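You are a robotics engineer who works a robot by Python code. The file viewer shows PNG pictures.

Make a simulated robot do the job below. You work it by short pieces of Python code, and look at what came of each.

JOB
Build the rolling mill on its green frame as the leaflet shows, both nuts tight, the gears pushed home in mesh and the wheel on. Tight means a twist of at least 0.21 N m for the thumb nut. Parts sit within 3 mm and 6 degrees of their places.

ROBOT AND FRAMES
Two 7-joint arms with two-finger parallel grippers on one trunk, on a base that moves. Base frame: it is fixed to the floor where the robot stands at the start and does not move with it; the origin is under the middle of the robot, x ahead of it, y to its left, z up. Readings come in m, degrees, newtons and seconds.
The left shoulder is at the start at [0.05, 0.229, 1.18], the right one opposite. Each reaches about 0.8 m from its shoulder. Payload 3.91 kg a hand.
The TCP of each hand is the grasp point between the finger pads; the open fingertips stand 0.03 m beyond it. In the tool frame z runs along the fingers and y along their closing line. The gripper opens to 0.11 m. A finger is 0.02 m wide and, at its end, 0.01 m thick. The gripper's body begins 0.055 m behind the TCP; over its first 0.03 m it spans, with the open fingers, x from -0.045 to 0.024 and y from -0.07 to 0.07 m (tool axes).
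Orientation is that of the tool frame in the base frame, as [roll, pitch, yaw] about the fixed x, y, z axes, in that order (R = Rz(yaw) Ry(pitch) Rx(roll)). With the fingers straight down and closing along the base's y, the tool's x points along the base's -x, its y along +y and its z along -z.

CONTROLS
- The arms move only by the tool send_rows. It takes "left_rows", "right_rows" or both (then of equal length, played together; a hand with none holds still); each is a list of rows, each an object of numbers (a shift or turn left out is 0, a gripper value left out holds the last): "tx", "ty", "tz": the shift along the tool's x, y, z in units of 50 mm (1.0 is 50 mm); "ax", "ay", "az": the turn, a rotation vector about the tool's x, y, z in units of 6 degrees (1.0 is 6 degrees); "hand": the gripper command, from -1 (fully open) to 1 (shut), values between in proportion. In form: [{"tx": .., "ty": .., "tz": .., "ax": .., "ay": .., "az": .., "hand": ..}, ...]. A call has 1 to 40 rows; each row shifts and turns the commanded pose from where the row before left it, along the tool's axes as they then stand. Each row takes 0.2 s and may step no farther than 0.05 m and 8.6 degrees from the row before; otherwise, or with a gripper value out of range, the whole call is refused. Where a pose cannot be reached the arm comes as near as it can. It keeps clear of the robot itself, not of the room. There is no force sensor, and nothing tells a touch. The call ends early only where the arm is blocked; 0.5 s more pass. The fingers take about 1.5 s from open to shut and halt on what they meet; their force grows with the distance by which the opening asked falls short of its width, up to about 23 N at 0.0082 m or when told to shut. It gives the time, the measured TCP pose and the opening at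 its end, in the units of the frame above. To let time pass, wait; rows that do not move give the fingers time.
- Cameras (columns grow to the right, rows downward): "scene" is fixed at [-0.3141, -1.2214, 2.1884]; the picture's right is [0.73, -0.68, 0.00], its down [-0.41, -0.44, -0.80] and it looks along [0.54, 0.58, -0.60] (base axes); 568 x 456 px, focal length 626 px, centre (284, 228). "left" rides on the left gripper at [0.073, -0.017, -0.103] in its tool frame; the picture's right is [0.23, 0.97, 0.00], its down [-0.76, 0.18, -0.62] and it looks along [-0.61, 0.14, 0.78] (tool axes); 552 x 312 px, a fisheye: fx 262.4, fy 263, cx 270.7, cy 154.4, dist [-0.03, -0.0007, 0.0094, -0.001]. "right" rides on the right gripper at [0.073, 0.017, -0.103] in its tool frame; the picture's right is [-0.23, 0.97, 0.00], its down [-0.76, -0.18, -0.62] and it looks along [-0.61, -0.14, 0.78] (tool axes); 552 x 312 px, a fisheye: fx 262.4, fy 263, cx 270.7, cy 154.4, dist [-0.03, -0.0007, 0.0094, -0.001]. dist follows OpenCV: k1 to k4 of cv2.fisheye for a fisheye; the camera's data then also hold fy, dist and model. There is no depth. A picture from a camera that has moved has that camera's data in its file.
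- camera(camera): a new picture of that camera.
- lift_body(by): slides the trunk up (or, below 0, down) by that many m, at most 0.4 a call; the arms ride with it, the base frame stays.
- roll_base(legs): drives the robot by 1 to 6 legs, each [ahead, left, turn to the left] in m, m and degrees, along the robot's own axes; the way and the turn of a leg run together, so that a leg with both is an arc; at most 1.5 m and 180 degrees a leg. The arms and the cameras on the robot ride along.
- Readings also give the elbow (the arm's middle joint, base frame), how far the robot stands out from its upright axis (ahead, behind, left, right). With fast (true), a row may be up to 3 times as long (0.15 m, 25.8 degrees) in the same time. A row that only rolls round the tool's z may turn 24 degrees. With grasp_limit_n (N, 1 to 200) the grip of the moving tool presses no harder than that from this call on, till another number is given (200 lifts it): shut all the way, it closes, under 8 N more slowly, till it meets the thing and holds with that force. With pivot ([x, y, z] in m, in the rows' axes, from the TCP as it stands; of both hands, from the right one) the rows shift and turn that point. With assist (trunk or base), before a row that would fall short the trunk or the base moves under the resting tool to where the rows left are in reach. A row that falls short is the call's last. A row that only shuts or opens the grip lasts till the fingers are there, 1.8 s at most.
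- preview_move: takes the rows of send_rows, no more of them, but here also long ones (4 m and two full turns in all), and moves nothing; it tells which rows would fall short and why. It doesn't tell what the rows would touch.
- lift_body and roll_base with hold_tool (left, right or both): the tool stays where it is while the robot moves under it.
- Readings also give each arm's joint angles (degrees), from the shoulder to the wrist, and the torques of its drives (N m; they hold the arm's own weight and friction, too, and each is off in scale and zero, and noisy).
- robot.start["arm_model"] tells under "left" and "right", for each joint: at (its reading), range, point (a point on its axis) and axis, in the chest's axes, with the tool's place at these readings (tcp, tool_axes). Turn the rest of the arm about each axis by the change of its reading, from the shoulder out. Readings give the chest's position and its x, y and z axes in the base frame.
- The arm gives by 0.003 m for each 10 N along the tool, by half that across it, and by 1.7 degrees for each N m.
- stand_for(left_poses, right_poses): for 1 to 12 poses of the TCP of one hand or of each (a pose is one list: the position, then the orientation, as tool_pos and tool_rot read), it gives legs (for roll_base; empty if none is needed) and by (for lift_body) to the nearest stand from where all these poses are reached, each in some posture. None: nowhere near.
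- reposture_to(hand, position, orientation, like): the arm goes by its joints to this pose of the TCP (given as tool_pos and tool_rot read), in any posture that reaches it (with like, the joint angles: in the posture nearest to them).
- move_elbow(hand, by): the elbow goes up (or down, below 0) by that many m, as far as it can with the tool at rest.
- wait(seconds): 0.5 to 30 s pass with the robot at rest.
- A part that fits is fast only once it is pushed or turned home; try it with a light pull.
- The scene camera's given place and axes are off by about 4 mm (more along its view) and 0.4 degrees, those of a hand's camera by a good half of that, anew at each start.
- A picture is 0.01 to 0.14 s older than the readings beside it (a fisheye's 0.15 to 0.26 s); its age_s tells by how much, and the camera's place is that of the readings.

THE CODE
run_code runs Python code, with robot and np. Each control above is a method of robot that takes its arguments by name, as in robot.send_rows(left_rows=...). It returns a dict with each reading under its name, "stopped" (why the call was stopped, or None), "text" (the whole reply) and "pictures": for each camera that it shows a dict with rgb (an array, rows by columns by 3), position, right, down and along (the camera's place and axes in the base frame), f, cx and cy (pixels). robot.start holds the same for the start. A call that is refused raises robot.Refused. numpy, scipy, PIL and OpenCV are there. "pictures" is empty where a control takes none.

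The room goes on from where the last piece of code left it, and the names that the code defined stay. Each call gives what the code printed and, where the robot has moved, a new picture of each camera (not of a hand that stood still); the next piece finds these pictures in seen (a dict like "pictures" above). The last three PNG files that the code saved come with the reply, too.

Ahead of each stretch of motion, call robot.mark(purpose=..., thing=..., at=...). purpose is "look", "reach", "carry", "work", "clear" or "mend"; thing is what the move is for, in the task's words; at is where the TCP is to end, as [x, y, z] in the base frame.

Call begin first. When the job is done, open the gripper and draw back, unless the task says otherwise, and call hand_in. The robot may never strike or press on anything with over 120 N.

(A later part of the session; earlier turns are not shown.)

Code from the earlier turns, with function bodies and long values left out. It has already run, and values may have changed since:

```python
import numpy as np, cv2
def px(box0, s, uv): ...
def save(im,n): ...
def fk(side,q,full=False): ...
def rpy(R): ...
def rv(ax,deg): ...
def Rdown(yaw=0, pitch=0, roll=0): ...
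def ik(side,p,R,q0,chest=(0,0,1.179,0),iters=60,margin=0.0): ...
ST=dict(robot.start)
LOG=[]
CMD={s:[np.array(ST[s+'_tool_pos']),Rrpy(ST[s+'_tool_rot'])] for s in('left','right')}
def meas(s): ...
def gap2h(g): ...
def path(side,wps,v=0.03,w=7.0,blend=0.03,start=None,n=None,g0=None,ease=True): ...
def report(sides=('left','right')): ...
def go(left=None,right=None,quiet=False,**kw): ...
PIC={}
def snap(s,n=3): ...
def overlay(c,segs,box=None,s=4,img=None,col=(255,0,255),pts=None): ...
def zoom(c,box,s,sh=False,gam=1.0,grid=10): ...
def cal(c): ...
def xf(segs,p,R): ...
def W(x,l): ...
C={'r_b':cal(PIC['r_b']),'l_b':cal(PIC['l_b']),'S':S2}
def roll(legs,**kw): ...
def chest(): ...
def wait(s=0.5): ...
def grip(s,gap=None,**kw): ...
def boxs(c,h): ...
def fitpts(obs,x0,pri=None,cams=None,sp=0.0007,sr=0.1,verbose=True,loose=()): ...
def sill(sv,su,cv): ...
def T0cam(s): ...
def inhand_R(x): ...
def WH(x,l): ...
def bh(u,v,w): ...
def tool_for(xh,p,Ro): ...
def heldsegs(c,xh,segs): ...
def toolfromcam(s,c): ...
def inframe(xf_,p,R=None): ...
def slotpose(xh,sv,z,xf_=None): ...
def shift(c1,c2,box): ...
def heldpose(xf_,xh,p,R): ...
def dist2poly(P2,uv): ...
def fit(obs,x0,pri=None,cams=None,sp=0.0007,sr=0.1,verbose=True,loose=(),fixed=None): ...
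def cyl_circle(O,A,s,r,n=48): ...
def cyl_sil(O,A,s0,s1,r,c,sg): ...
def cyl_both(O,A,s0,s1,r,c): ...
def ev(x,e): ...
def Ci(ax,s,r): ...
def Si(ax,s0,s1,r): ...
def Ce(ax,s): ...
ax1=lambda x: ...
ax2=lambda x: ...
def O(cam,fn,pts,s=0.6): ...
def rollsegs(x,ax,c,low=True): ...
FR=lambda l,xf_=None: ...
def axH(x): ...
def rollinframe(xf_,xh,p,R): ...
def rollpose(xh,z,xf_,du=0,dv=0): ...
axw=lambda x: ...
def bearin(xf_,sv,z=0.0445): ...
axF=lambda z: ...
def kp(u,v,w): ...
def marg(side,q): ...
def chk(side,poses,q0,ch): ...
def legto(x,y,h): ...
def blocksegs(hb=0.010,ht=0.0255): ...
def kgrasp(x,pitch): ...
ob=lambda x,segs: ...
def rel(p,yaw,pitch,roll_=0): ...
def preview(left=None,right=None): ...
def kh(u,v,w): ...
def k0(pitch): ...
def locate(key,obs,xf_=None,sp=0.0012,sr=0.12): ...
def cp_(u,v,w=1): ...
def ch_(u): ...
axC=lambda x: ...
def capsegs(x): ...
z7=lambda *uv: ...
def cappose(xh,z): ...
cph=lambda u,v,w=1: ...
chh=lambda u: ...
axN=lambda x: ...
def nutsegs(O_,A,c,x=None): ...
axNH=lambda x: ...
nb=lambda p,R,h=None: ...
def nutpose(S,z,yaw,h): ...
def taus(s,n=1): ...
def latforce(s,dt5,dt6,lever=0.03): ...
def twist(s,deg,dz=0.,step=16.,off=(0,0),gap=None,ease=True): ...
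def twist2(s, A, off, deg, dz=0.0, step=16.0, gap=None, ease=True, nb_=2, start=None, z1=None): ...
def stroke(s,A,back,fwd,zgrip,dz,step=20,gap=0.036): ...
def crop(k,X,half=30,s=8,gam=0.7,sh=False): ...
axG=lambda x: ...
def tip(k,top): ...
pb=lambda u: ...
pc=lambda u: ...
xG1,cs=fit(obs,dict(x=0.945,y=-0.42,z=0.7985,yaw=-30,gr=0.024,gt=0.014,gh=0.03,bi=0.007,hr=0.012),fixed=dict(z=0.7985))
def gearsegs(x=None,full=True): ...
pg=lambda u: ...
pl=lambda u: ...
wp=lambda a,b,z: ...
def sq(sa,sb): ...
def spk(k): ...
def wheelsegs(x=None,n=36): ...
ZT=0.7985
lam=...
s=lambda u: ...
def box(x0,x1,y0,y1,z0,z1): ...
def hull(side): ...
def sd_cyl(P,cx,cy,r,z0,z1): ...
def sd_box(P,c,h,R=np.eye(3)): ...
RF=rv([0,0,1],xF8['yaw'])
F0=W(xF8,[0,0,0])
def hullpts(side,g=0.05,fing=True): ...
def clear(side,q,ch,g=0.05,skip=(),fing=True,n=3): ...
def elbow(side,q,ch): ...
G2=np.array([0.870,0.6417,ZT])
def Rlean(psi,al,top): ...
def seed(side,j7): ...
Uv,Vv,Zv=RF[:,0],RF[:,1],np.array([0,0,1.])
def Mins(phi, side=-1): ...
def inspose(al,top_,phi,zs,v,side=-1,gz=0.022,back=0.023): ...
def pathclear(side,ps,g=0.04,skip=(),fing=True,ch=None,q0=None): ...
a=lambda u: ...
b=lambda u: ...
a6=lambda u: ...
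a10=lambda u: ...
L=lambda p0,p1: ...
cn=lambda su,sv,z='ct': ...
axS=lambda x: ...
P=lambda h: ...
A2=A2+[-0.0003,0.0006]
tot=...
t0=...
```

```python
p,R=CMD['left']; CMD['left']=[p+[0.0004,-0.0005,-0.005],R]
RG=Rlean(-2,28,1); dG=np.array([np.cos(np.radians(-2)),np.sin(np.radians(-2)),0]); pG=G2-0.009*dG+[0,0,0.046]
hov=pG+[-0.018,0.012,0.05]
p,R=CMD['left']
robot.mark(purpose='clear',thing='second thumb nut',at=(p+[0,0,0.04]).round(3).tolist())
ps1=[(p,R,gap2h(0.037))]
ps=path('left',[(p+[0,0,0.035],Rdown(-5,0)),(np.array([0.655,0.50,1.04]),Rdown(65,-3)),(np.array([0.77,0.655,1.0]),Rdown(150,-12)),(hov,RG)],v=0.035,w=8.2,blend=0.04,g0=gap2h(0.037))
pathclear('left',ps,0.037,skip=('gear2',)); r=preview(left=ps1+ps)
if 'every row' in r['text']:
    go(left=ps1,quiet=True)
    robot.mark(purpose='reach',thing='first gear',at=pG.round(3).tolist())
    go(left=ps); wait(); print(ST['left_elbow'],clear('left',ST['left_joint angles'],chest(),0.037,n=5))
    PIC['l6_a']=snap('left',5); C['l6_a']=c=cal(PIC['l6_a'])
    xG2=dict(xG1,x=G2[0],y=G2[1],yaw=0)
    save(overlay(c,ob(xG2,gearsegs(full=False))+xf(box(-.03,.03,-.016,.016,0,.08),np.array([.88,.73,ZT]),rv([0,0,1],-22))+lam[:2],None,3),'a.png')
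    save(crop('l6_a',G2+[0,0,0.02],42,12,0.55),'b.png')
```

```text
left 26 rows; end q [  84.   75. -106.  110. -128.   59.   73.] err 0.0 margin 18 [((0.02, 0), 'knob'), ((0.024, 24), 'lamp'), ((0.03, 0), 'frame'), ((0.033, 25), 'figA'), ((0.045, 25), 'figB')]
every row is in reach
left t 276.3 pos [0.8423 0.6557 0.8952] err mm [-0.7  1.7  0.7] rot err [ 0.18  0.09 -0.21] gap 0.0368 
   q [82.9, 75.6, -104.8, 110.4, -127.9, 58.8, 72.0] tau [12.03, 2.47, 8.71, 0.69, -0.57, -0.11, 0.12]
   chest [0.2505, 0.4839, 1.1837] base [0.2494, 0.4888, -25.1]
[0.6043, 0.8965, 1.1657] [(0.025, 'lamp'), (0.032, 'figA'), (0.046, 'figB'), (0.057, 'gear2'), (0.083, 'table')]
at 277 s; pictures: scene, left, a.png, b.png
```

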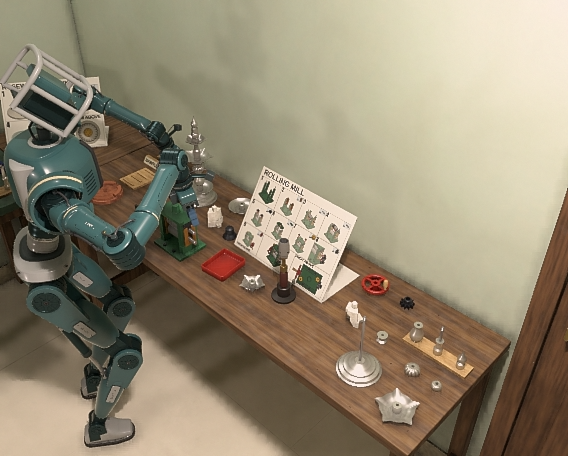

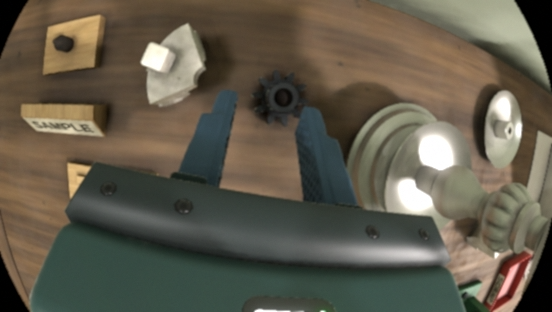

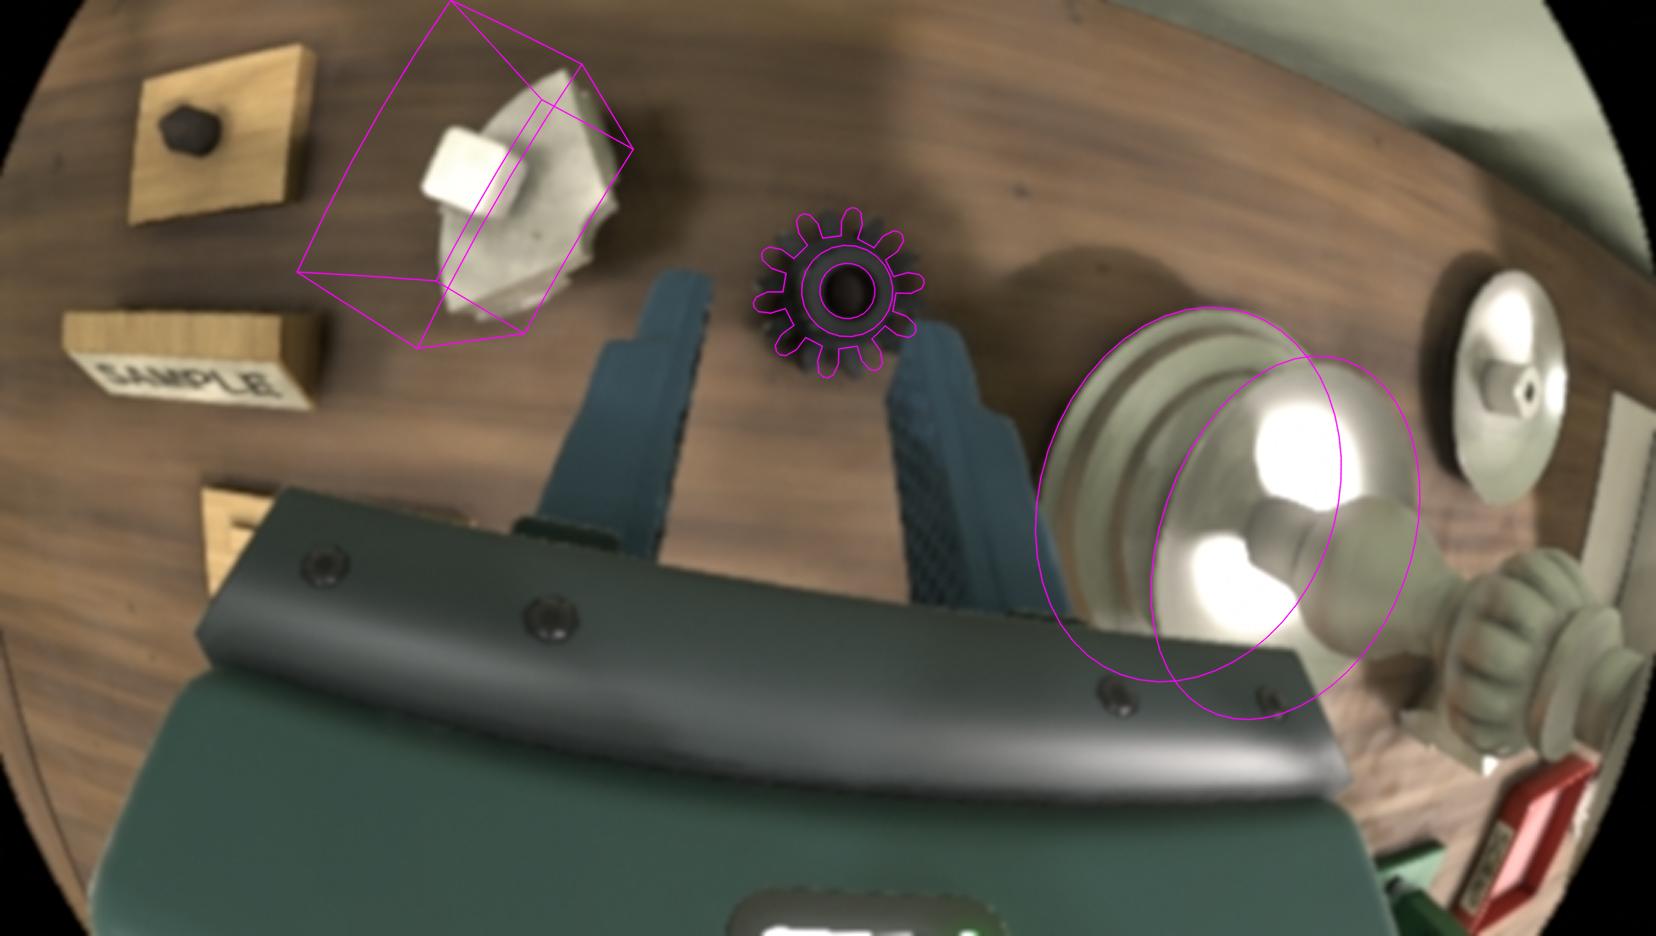

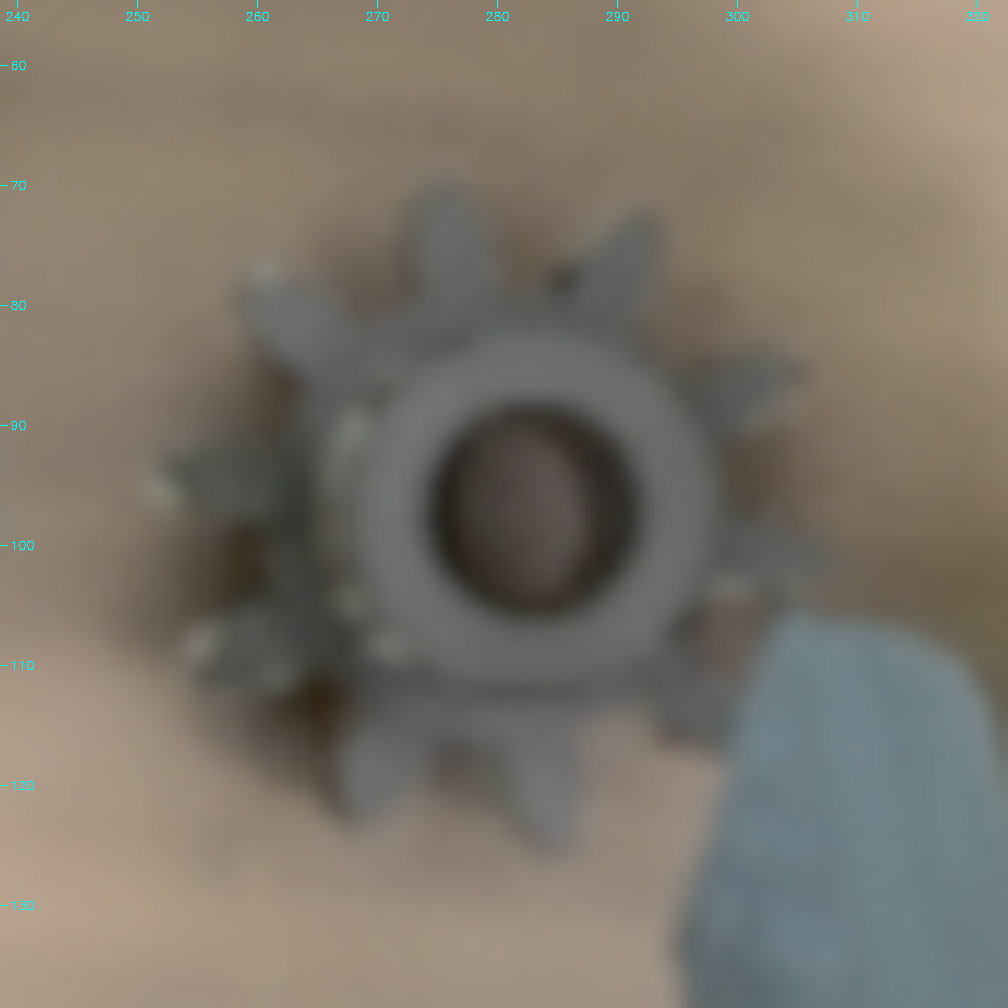

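```python
a=lambda u:px((239,55),12,u)
obs=[('l6_a',tip(k,1),a(u)) for k,u in[(0,(438,180)),(1,(650,215)),(2,(803,368)),(3,(838,568)),(5,(550,857)),(6,(352,828)),(7,(195,672)),(8,(155,472)),(9,(248,278))]]
obs+=O('l6_a',Ci(axG,'gh','bi'),[a(u) for u in[(428,512),(535,402),(642,510),(535,620)]],0.3)+O('l6_a',Ci(axG,'gh','hr'),[a(u) for u in[(722,500),(540,328)]])
xG2,cs=fit(obs,dict(xG1,x=G2[0],y=G2[1],yaw=18),fixed=dict(z=ZT,gt=xG1['gt'],gh=xG1['gh']),sp=0.0002,sr=0.02)
G2=np.array([xG2['x'],xG2['y'],ZT]); corr=CMD['left'][0]-c['T'][0]; print(corr)
pG=G2-0.009*dG+[0,0,0.046]
ps=path('left',[(pG+corr*0.6+[-0.002,0,0.018],RG),(pG+corr*0.6,RG)],v=0.018,blend=0.01); pathclear('left',ps,0.037,skip=('gear2',))
go(left=ps); grip('left')
PIC['l6_b']=snap('left',5)
save(zoom(PIC['l6_b'],(215,75,325,175),10,gam=0.55),'b.png')
```

```text
x 0.8696±0.0002, y 0.6409±0.0002, yaw 19.5520±0.4343, gr 0.0228±0.0002, bi 0.0067±0.0001, hr 0.0117±0.0003
res rms 0.55 big []
   [('l6_a', [0.0, 0.0, -0.0], [-0.0, -0.0, 0.0])]
[ 0.00014923 -0.00110195 -0.00025003]
left 6 rows; end q [  78.   68. -107.  102. -132.   53.   76.] err 0.0 margin 32 [((0.014, 2), 'lamp'), ((0.029, 4), 'figB'), ((0.033, 0), 'figA'), ((0.033, 5), 'table'), ((0.128, 4), 'wall')]
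left t 278.3 pos [0.8603 0.6425 0.8458] err mm [-0.4  2.   1.5] rot err [ 0.18  0.09 -0.11] gap 0.0368 
   q [80.2, 68.4, -109.2, 102.0, -131.0, 52.6, 76.2] tau [13.29, 2.33, 8.74, 0.82, -0.64, -0.1, 0.1]
   chest [0.2498, 0.484, 1.1797] base [0.2494, 0.4888, -25.1]
left t 279.1 pos [0.8603 0.6425 0.8457] err mm [-0.4  2.   1.4] rot err [ 0.17 -0.11  0.19] gap 0.0232 
   q [80.2, 68.4, -109.1, 102.1, -131.0, 52.8, 76.5] tau [13.02, 3.08, 7.59, 0.85, -0.24, 0.07, 0.01]
   chest [0.2496, 0.4839, 1.1798] base [0.2494, 0.4888, -25.1]
at 279 s; pictures: scene, left, b.png
```

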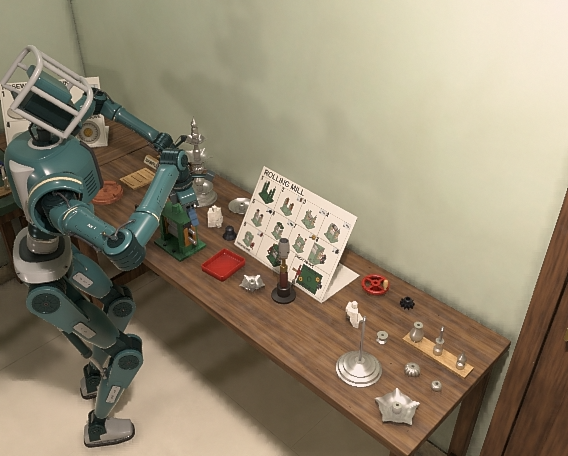

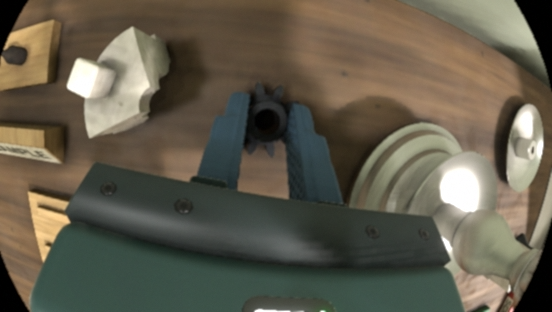

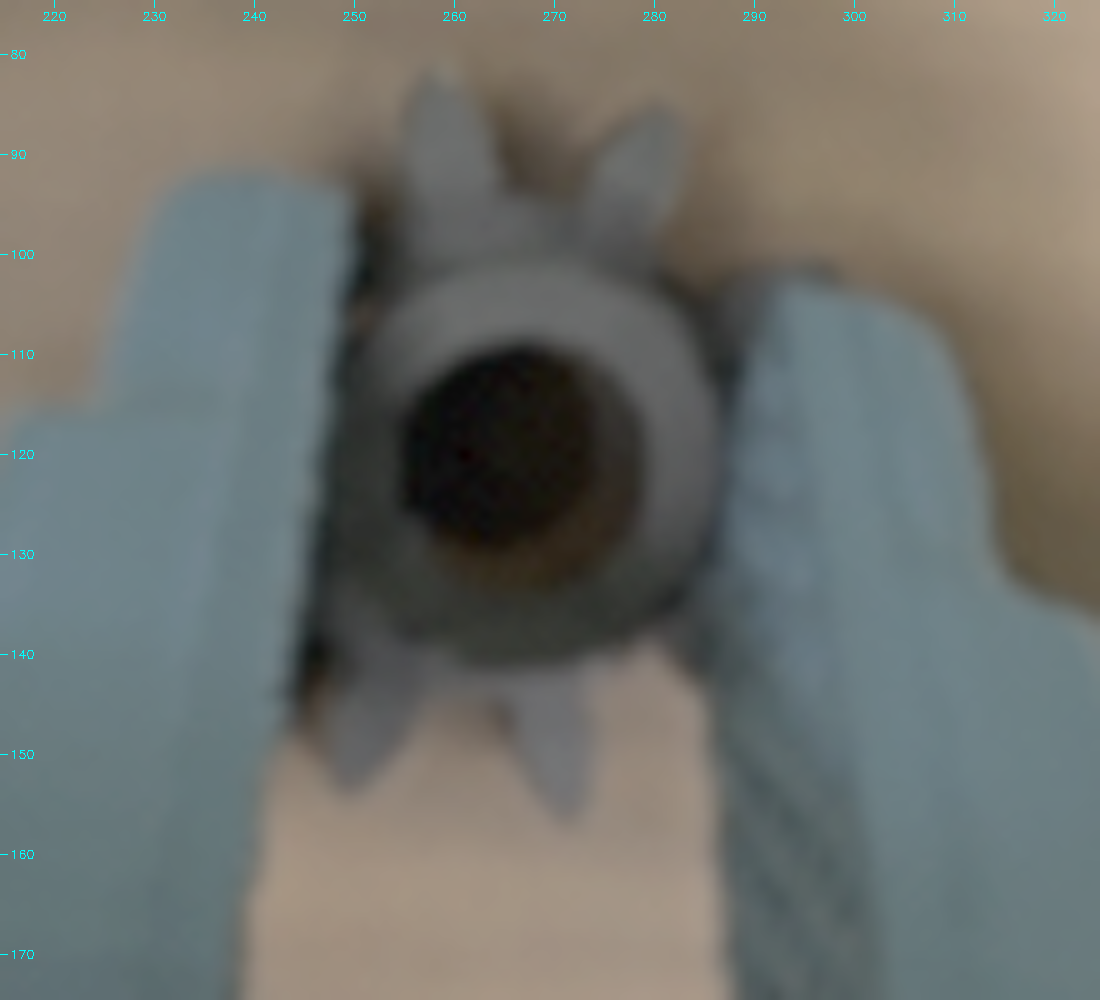

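```python
c=C['l6_b']=cal(PIC['l6_b']); a=lambda u:px((215,75),10,u)
obs=[('l6_b',tip(k,1),a(u)) for k,u in[(0,(433,72)),(1,(672,108)),(5,(568,822)),(6,(345,797))]]
obs+=O('l6_b',Ci(axG,'gh','bi'),[a(u) for u in[(402,460),(525,344),(645,470),(525,592)]],0.3)+O('l6_b',Ci(axG,0.,'bi'),[a(u) for u in[(597,450),(560,520),(490,552)]],0.5)
x,cs=fit(obs,dict(xG2),fixed=dict(z=ZT,gt=xG1['gt'],gh=xG1['gh']),sp=0.00001,sr=0.001)
p,R=c['T']; gP=R.T@(W(x,[0,0,0])-p); gR=R.T@rv([0,0,1],x['yaw']); print(gP,gR.round(3)); HG2=(gP,gR)
def toolfor(H,pos,Rp): Rt=Rp@H[1].T; return pos-Rt@H[0],Rt
def partpose(zs,v,phi,side=-1): return F0+Vv*v+[0,0,zs],Mins(phi,side)
# gear X axis is a tooth 21.5 deg from the lean direction
def insG(H,zs,v,phi,side=-1):
    pos,M=partpose(zs,v,phi,side); z=H[1].T@np.array([0,0,1.]); lean=np.degrees(np.arctan2(z[1],z[0]))
    return toolfor(H,pos,M@rv([0,0,1],-lean))
def fkw(side,q,ch):
    p,R=fk(side,q); Rc_=rv([0,0,1],ch[3]); return Rc_@p+np.array(ch[:3]),Rc_@R
for ch in[(0.27,-0.31,1.18,22),(0.29,-0.34,1.18,20),(0.28,-0.33,1.18,26)]:
    for phi in(0,12):
        for v in(-0.125,-0.066):
            p,R=insG(HG2,0.10,v,phi); q,e,er=ik('left',p,R,[85,31,-115,89,-139,104,-46],ch,100); print(ch,phi,v,q.round(0),round(e,4),clear('left',q,ch,0.03,fing=False,skip=('gear2',)))
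    for psi in(18,-5,-18):
        R=Rlean(psi,38,1); p=np.array([0.954,-0.421,ZT+0.022])-R[:,2]*0.025
        q,e,er=ik('right',p,R,[80,35,-90,50,-90,70,0],ch,100); print('    gear1',psi,q.round(0),round(e,4),clear('right',q,ch,0.036,skip=('gear1','table')))
```

```text
code39:29: RuntimeWarning: invalid value encountered in sqrt
  sd=np.sqrt(np.diag(np.linalg.pinv(r.jac.T@r.jac)))
x 0.8703±0.0001, y 0.6411±0.0001, yaw 20.2293±0.4718, gr 0.0230±0.0002, bi 0.0068±0.0001, hr -33.6949±nan
res rms 0.67 big []
   [('l6_b', [-0.0, 0.0, 0.0], [0.0, -0.0, 0.0])]
[-0.0132124   0.00032187  0.04570748] [[ 0.818 -0.333  0.47 ]
 [-0.375 -0.927 -0.003]
 [ 0.437 -0.174 -0.883]]
(0.27, -0.31, 1.18, 22) 0 -0.125 [  83.   32. -115.   98. -138.  113.  -37.] 0.0 [(0.029, 'star'), (0.056, 'tray'), (0.069, 'table')]
(0.27, -0.31, 1.18, 22) 0 -0.066 [  85.   38. -117.   96. -141.  106.  -43.] 0.0 [(0.042, 'tray'), (0.044, 'star'), (0.069, 'table')]
(0.27, -0.31, 1.18, 22) 12 -0.125 [  82.   35. -115.  103. -144.  112.  -27.] 0.0 [(0.033, 'star'), (0.059, 'tray'), (0.073, 'table')]
(0.27, -0.31, 1.18, 22) 12 -0.066 [  84.   41. -117.  100. -147.  105.  -32.] 0.0 [(0.046, 'star'), (0.046, 'tray'), (0.073, 'table')]
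    gear1 18 [  69.   58.  -95.   88. -136.   40.   58.] 0.0 [(-0.005, 'finials'), (0.039, 'figD'), (0.04, 'wheel')]
    gear1 -5 [  72.   51.  -98.   87. -143.   58.   86.] 0.0 [(0.032, 'finials'), (0.032, 'wheel'), (0.041, 'figD')]
    gear1 -18 [  73.   46. -100.   83. -141.   66.   97.] 0.0 [(0.021, 'wheel'), (0.037, 'figD'), (0.044, 'finials')]
(0.29, -0.34, 1.18, 20) 0 -0.125 [  84.   41. -117.  103. -140.  112.  -37.] 0.0 [(0.029, 'star'), (0.056, 'tray'), (0.069, 'table')]
(0.29, -0.34, 1.18, 20) 0 -0.066 [  86.   47. -120.  100. -143.  104.  -43.] 0.0 [(0.042, 'tray'), (0.044, 'star'), (0.069, 'table')]
(0.29, -0.34, 1.18, 20) 12 -0.125 [  83.   43. -117.  107. -146.  110.  -27.] 0.0 [(0.033, 'star'), (0.059, 'tray'), (0.073, 'table')]
(0.29, -0.34, 1.18, 20) 12 -0.066 [  86.   50. -120.  104. -150.  102.  -32.] 0.0 [(0.046, 'star'), (0.046, 'tray'), (0.073, 'table')]
    gear1 18 [  69.   53.  -96.   90. -140.   44.   64.] 0.0 [(-0.005, 'finials'), (0.039, 'figD'), (0.04, 'wheel')]
    gear1 -5 [  72.   45.  -99.   88. -144.   62.   90.] 0.0 [(0.032, 'finials'), (0.032, 'wheel'), (0.041, 'figD')]
    gear1 -18 [  73.   40. -100.   84. -142.   70.  100.] 0.0 [(0.021, 'wheel'), (0.037, 'figD'), (0.044, 'finials')]
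(0.28, -0.33, 1.18, 26) 0 -0.125 [  84.   30. -116.   96. -139.  110.  -41.] 0.0 [(0.029, 'star'), (0.056, 'tray'), (0.069, 'table')]
(0.28, -0.33, 1.18, 26) 0 -0.066 [  85.   36. -118.   93. -142.  103.  -46.] 0.0 [(0.042, 'tray'), (0.044, 'star'), (0.069, 'table')]
(0.28, -0.33, 1.18, 26) 12 -0.125 [  83.   33. -116.  100. -146.  109.  -30.] 0.0 [(0.033, 'star'), (0.059, 'tray'), (0.073, 'table')]
(0.28, -0.33, 1.18, 26) 12 -0.066 [  85.   39. -117.   97. -148.  101.  -35.] 0.0 [(0.046, 'star'), (0.046, 'tray'), (0.073, 'table')]
    gear1 18 [  68.   62.  -95.   93. -140.   42.   65.] 0.0 [(-0.005, 'finials'), (0.039, 'figD'), (0.04, 'wheel')]
    gear1 -5 [  71.   55.  -98.   92. -145.   60.   91.] 0.0 [(0.032, 'finials'), (0.032, 'wheel'), (0.041, 'figD')]
    gear1 -18 [  72.   50. -100.   88. -143.   69.  102.] 0.0 [(0.021, 'wheel'), (0.037, 'figD'), (0.044, 'finials')]
at 279 s; pictures: none, as the robot has not moved
```

```python
M1=(0.28,-0.38,1.18,24)
def arc(ch0,leg,n=14):
    out=[]
    for f in np.linspace(0,1,n):
        th=np.radians(leg[2])*f; d=np.array(leg[:2])*f
        if abs(th)>1e-6: d=np.array([[np.sin(th),-(1-np.cos(th))],[1-np.cos(th),np.sin(th)]])/th@d
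        w=rv([0,0,1],ch0[3])[:2,:2]@d; out.append((ch0[0]+w[0],ch0[1]+w[1],ch0[2],ch0[3]+leg[2]*f))
    return out
def arcclear(leg,qs,ch0=None,skip=()):
    A=arc(chest() if ch0 is None else ch0,leg)
    print('leg',leg,'min gap to table edge',min(round(0.465-0.0577*a[1]-a[0],3) for a in A))
    for s,q in qs.items():
        best={}
        for i,ch in enumerate(A):
            for d,k in clear(s,q,ch,0.04,skip,True,6):
                if k not in best or d<best[k][0]: best[k]=(d,i)
        print('  ',s,sorted((v,k) for k,v in best.items())[:4])
p,R=insG(HG2,0.10,-0.125,12); qi,e,er=ik('left',p,R,[85,31,-115,89,-139,104,-46],M1,100); print(qi.round(0))
qc=np.array([100,70,-95,122,-112,88,0.]); pc_,Rc_=fkw('left',qc,chest()); print(pc_,rpy(Rc_),Rc_[:,2],fk('left',qc)[0])
ps=path('left',[(pG+[-0.012,0.014,0.05],RG),(pG+[-0.09,0.035,0.16],RG),(pc_,Rc_)],v=0.035,w=8,blend=0.04)
q=pathclear('left',ps,0.023,skip=('gear2',)); preview(left=ps)
leg=legto(M1[0],M1[1],M1[3]); arcclear(leg,{'left':q,'right':ST['right_joint angles']},skip=('gear2',))
```

```text
[  85.   40. -118.   99. -148.  103.  -33.]
[0.79820883 0.59542748 1.04312508] [-152.72741708   -3.70606726  -77.95194332] [ 0.46012312  0.039459   -0.88697785] [ 0.4495276   0.33366894 -0.13667492]
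left 17 rows; end q [ 103.   70.  -99.  122. -111.   87.    0.] err 0.0 margin 14 [((0.005, 14), 'lamp'), ((0.028, 0), 'figB'), ((0.037, 1), 'figA'), ((0.044, 0), 'table'), ((0.13, 0), 'wall')]
every row is in reach
leg [0.0399, -0.8906, 49.09] min gap to table edge 0.187
   left [((0.005, 0), 'lamp'), ((0.042, 8), 'knob'), ((0.069, 6), 'frame'), ((0.14, 0), 'figB')]
   right [((0.123, 11), 'rod'), ((0.134, 6), 'burner'), ((0.213, 12), 'figD'), ((0.214, 13), 'finials')]
at 279 s; pictures: scene
```

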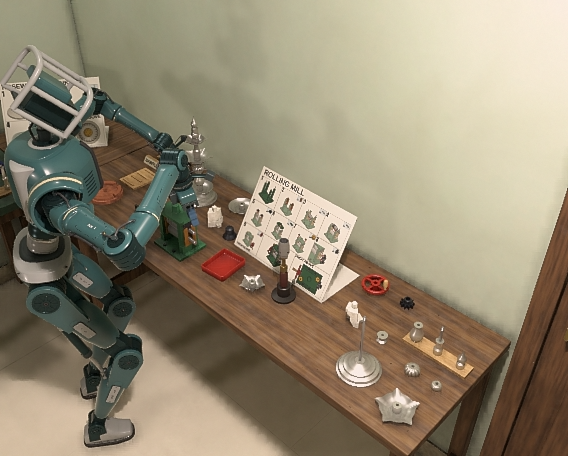

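```python
pc_,Rc_=np.array([0.675,0.585,1.09]),Rdown(100,-5)
ps=path('left',[(pG+[-0.012,0.014,0.05],RG),(pG+[-0.10,0.03,0.15],Rlean(-15,18,1)),(pc_,Rc_)],v=0.035,w=8,blend=0.04)
q=pathclear('left',ps,0.023,skip=('gear2',)); r=preview(left=ps)
arcclear(leg,{'left':q},skip=('gear2',))
```

```text
left 16 rows; end q [109.  73. -90. 128. -74.  96.   1.] err 0.0 margin 15 [((0.019, 0), 'lamp'), ((0.028, 0), 'figB'), ((0.037, 1), 'figA'), ((0.043, 0), 'table'), ((0.13, 0), 'wall')]
every row is in reach
leg [0.0399, -0.8906, 49.09] min gap to table edge 0.187
   left [((0.09, 0), 'lamp'), ((0.112, 6), 'knob'), ((0.129, 6), 'frame'), ((0.199, 0), 'figB')]
at 279 s; pictures: scene
```

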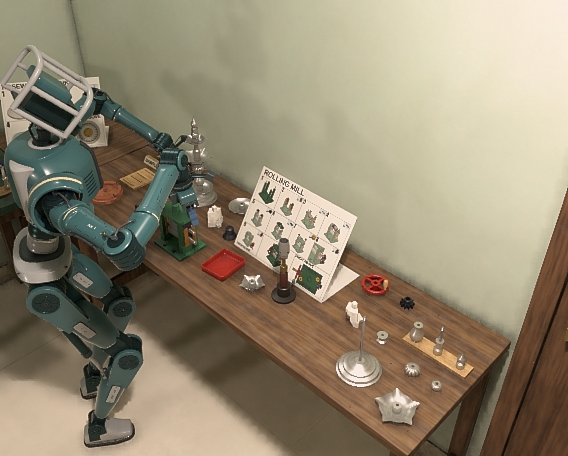

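```python
robot.mark(purpose='carry',thing='first gear',at=insG(HG2,0.10,-0.068,12)[0].round(3).tolist())
go(left=ps)
PIC['l6_c']=snap('left',2)
roll([legto(M1[0],M1[1],M1[3])]); report()
PIC['l6_d']=snap('left',3); PIC['r6_d']=snap('right',4)
save(zoom(PIC['l6_d'],(215,75,325,175),8,gam=0.55),'b.png')
```

```text
left t 282.7 pos [0.675  0.5847 1.0906] err mm [ 0.  -0.3  0.6] rot err [ 0.18  0.13 -0.11] gap 0.0232 
   q [107.2, 72.9, -88.0, 127.8, -74.6, 96.4, 1.5] tau [10.84, -0.43, 7.75, -1.66, 0.08, 0.03, 0.05]
   chest [0.2516, 0.4829, 1.183] base [0.2494, 0.4888, -25.1]
stopped None chest [0.2705, -0.3832, 1.1821] [-2.000e-02  0.000e+00  2.301e+01]
left t 290.9 pos [0.4797 0.0013 1.0904] err mm [ 0.4  0.2 -0.1] rot err [0.03 0.08 0.03] gap 0.0232 
   q [107.2, 72.9, -88.0, 127.8, -74.6, 96.4, 1.6] tau [11.31, -0.46, 8.1, -1.26, 0.07, -0.06, 0.05]
right t 290.9 pos [ 0.7459 -0.4763  1.1201] err mm [-0.9 -0.6  0.6] rot err [-0.06  0.05 -0.01] gap 0.0379 
   q [98.2, 64.8, -74.5, 118.8, -83.1, 101.6, 50.1] tau [9.85, -1.56, 5.51, -1.66, -0.22, -0.19, 0.01]
   chest [0.2705, -0.3832, 1.1821] base [0.2725, -0.3834, 22.9]
at 291 s; pictures: scene, right, left, b.png
```

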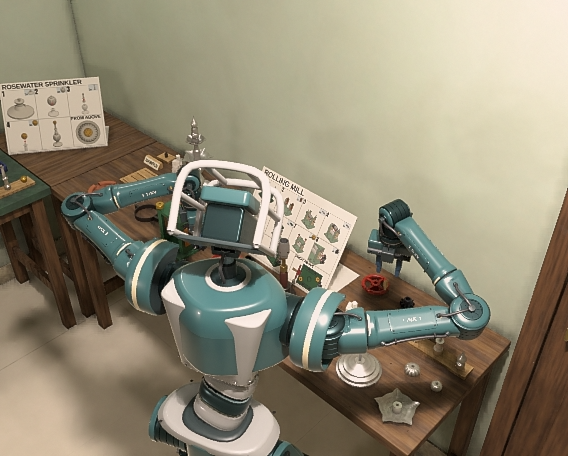

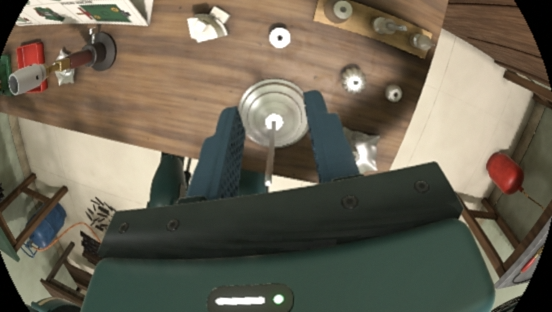

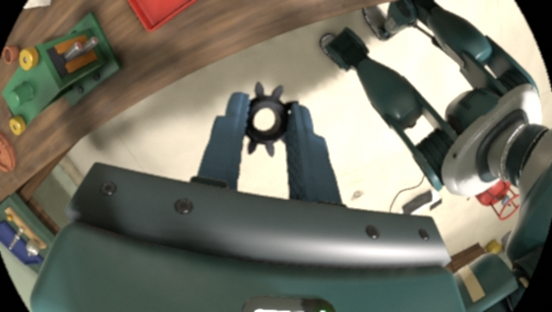

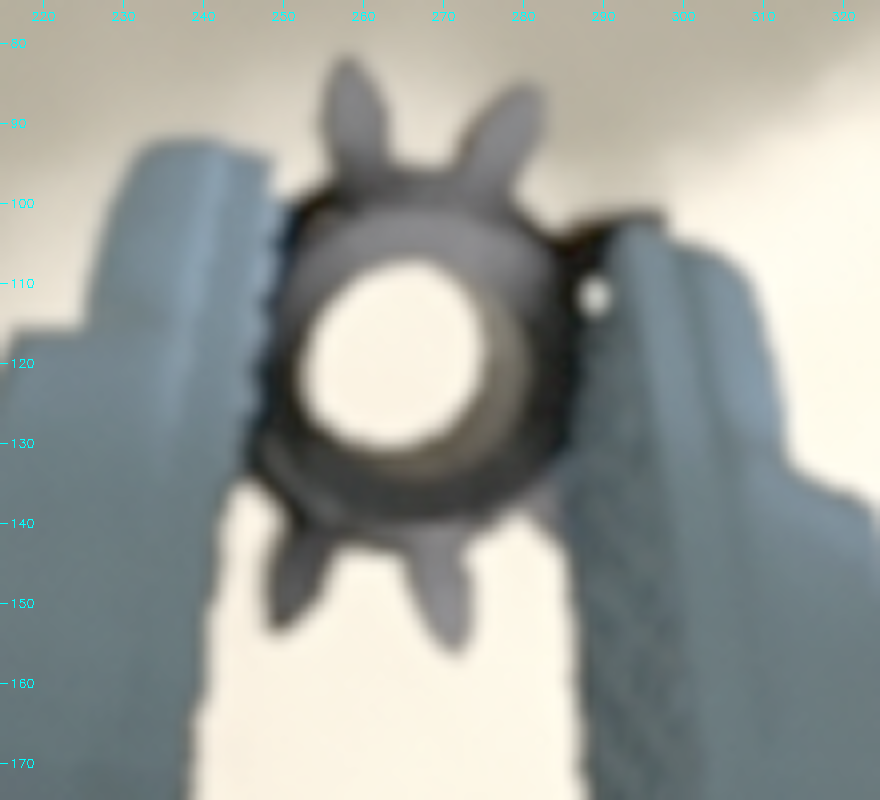

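```python
ch=chest(); p,R=insG(HG2,0.10,-0.118,12); qi,e,er=ik('left',p,R,[85,40,-118,99,-148,103,-33],ch,100)
q0=np.array(ST['left_joint angles']); pm,Rm=fkw('left',(q0+qi)/2,ch); print(qi.round(0),pm,p)
ps=path('left',[(np.array([0.55,0.07,1.02]),Rm),(p+[0,-0.02,0.02],R),(p,R)],v=0.03,w=7,blend=0.03)
pathclear('left',ps,0.023,skip=('gear2',)); r=preview(left=ps)
if 'every row' in r['text']:
    go(left=ps); wait(); print(ST['left_elbow'],clear('left',ST['left_joint angles'],chest(),0.023,n=4))
    PIC['l6_e']=snap('left',6); C['l6_e']=c=cal(PIC['l6_e'])
    def sidesegs(c,sg=-1):
        S=[]
        for zs in(0.06,0.10): S+=cyl_both(F0+[0,0,zs],sg*Vv,0.0685,0.091,0.0068,c)
        for su in(1,-1): S+=xf(box(su*0.0262-0.0076,su*0.0262+0.0076,sg*0.0527-0.0095,sg*0.0527+0.0095,0.014,0.137),F0,RF)
        return S+xf(box(-0.0586,0.0586,-0.0728,0.0728,0,0.014),F0,RF)
    p,R=c['T']
    save(overlay(c,sidesegs(c)+xf(gearsegs(full=False),p+R@HG2[0],R@HG2[1]),(140,0,400,220),7,img=(255*(c['rgb']/255.)**0.7).astype(np.uint8)),'a.png')
    save(zoom(c,(170,0,370,210),8,gam=0.6),'b.png')
```

```text
[  85.   41. -118.   97. -148.  101.  -34.] [0.55155357 0.09505073 0.98314211] [0.6038618  0.1505532  0.90815218]
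left 15 rows; end q [  90.   38. -126.   97. -143.   98.  -30.] err 0.0 margin 11 [((0.033, 14), 'star'), ((0.055, 14), 'tray'), ((0.073, 14), 'table'), ((0.074, 11), 'burner'), ((0.084, 14), 'frame')]
every row is in reach
left t 294.4 pos [0.6035 0.1509 0.9081] err mm [-0.4  0.3 -0.1] rot err [-0.09 -0.2  -0.11] gap 0.0232 
   q [90.8, 38.7, -126.5, 97.6, -142.6, 97.9, -29.4] tau [19.61, 1.1, 7.53, 0.4, -1.03, 1.3, 0.11]
   chest [0.2709, -0.3823, 1.1792] base [0.2726, -0.3835, 22.9]
[0.3871, 0.1127, 1.1715] [(0.033, 'star'), (0.055, 'tray'), (0.073, 'table'), (0.084, 'frame')]
at 295 s; pictures: scene, left, a.png, b.png
```

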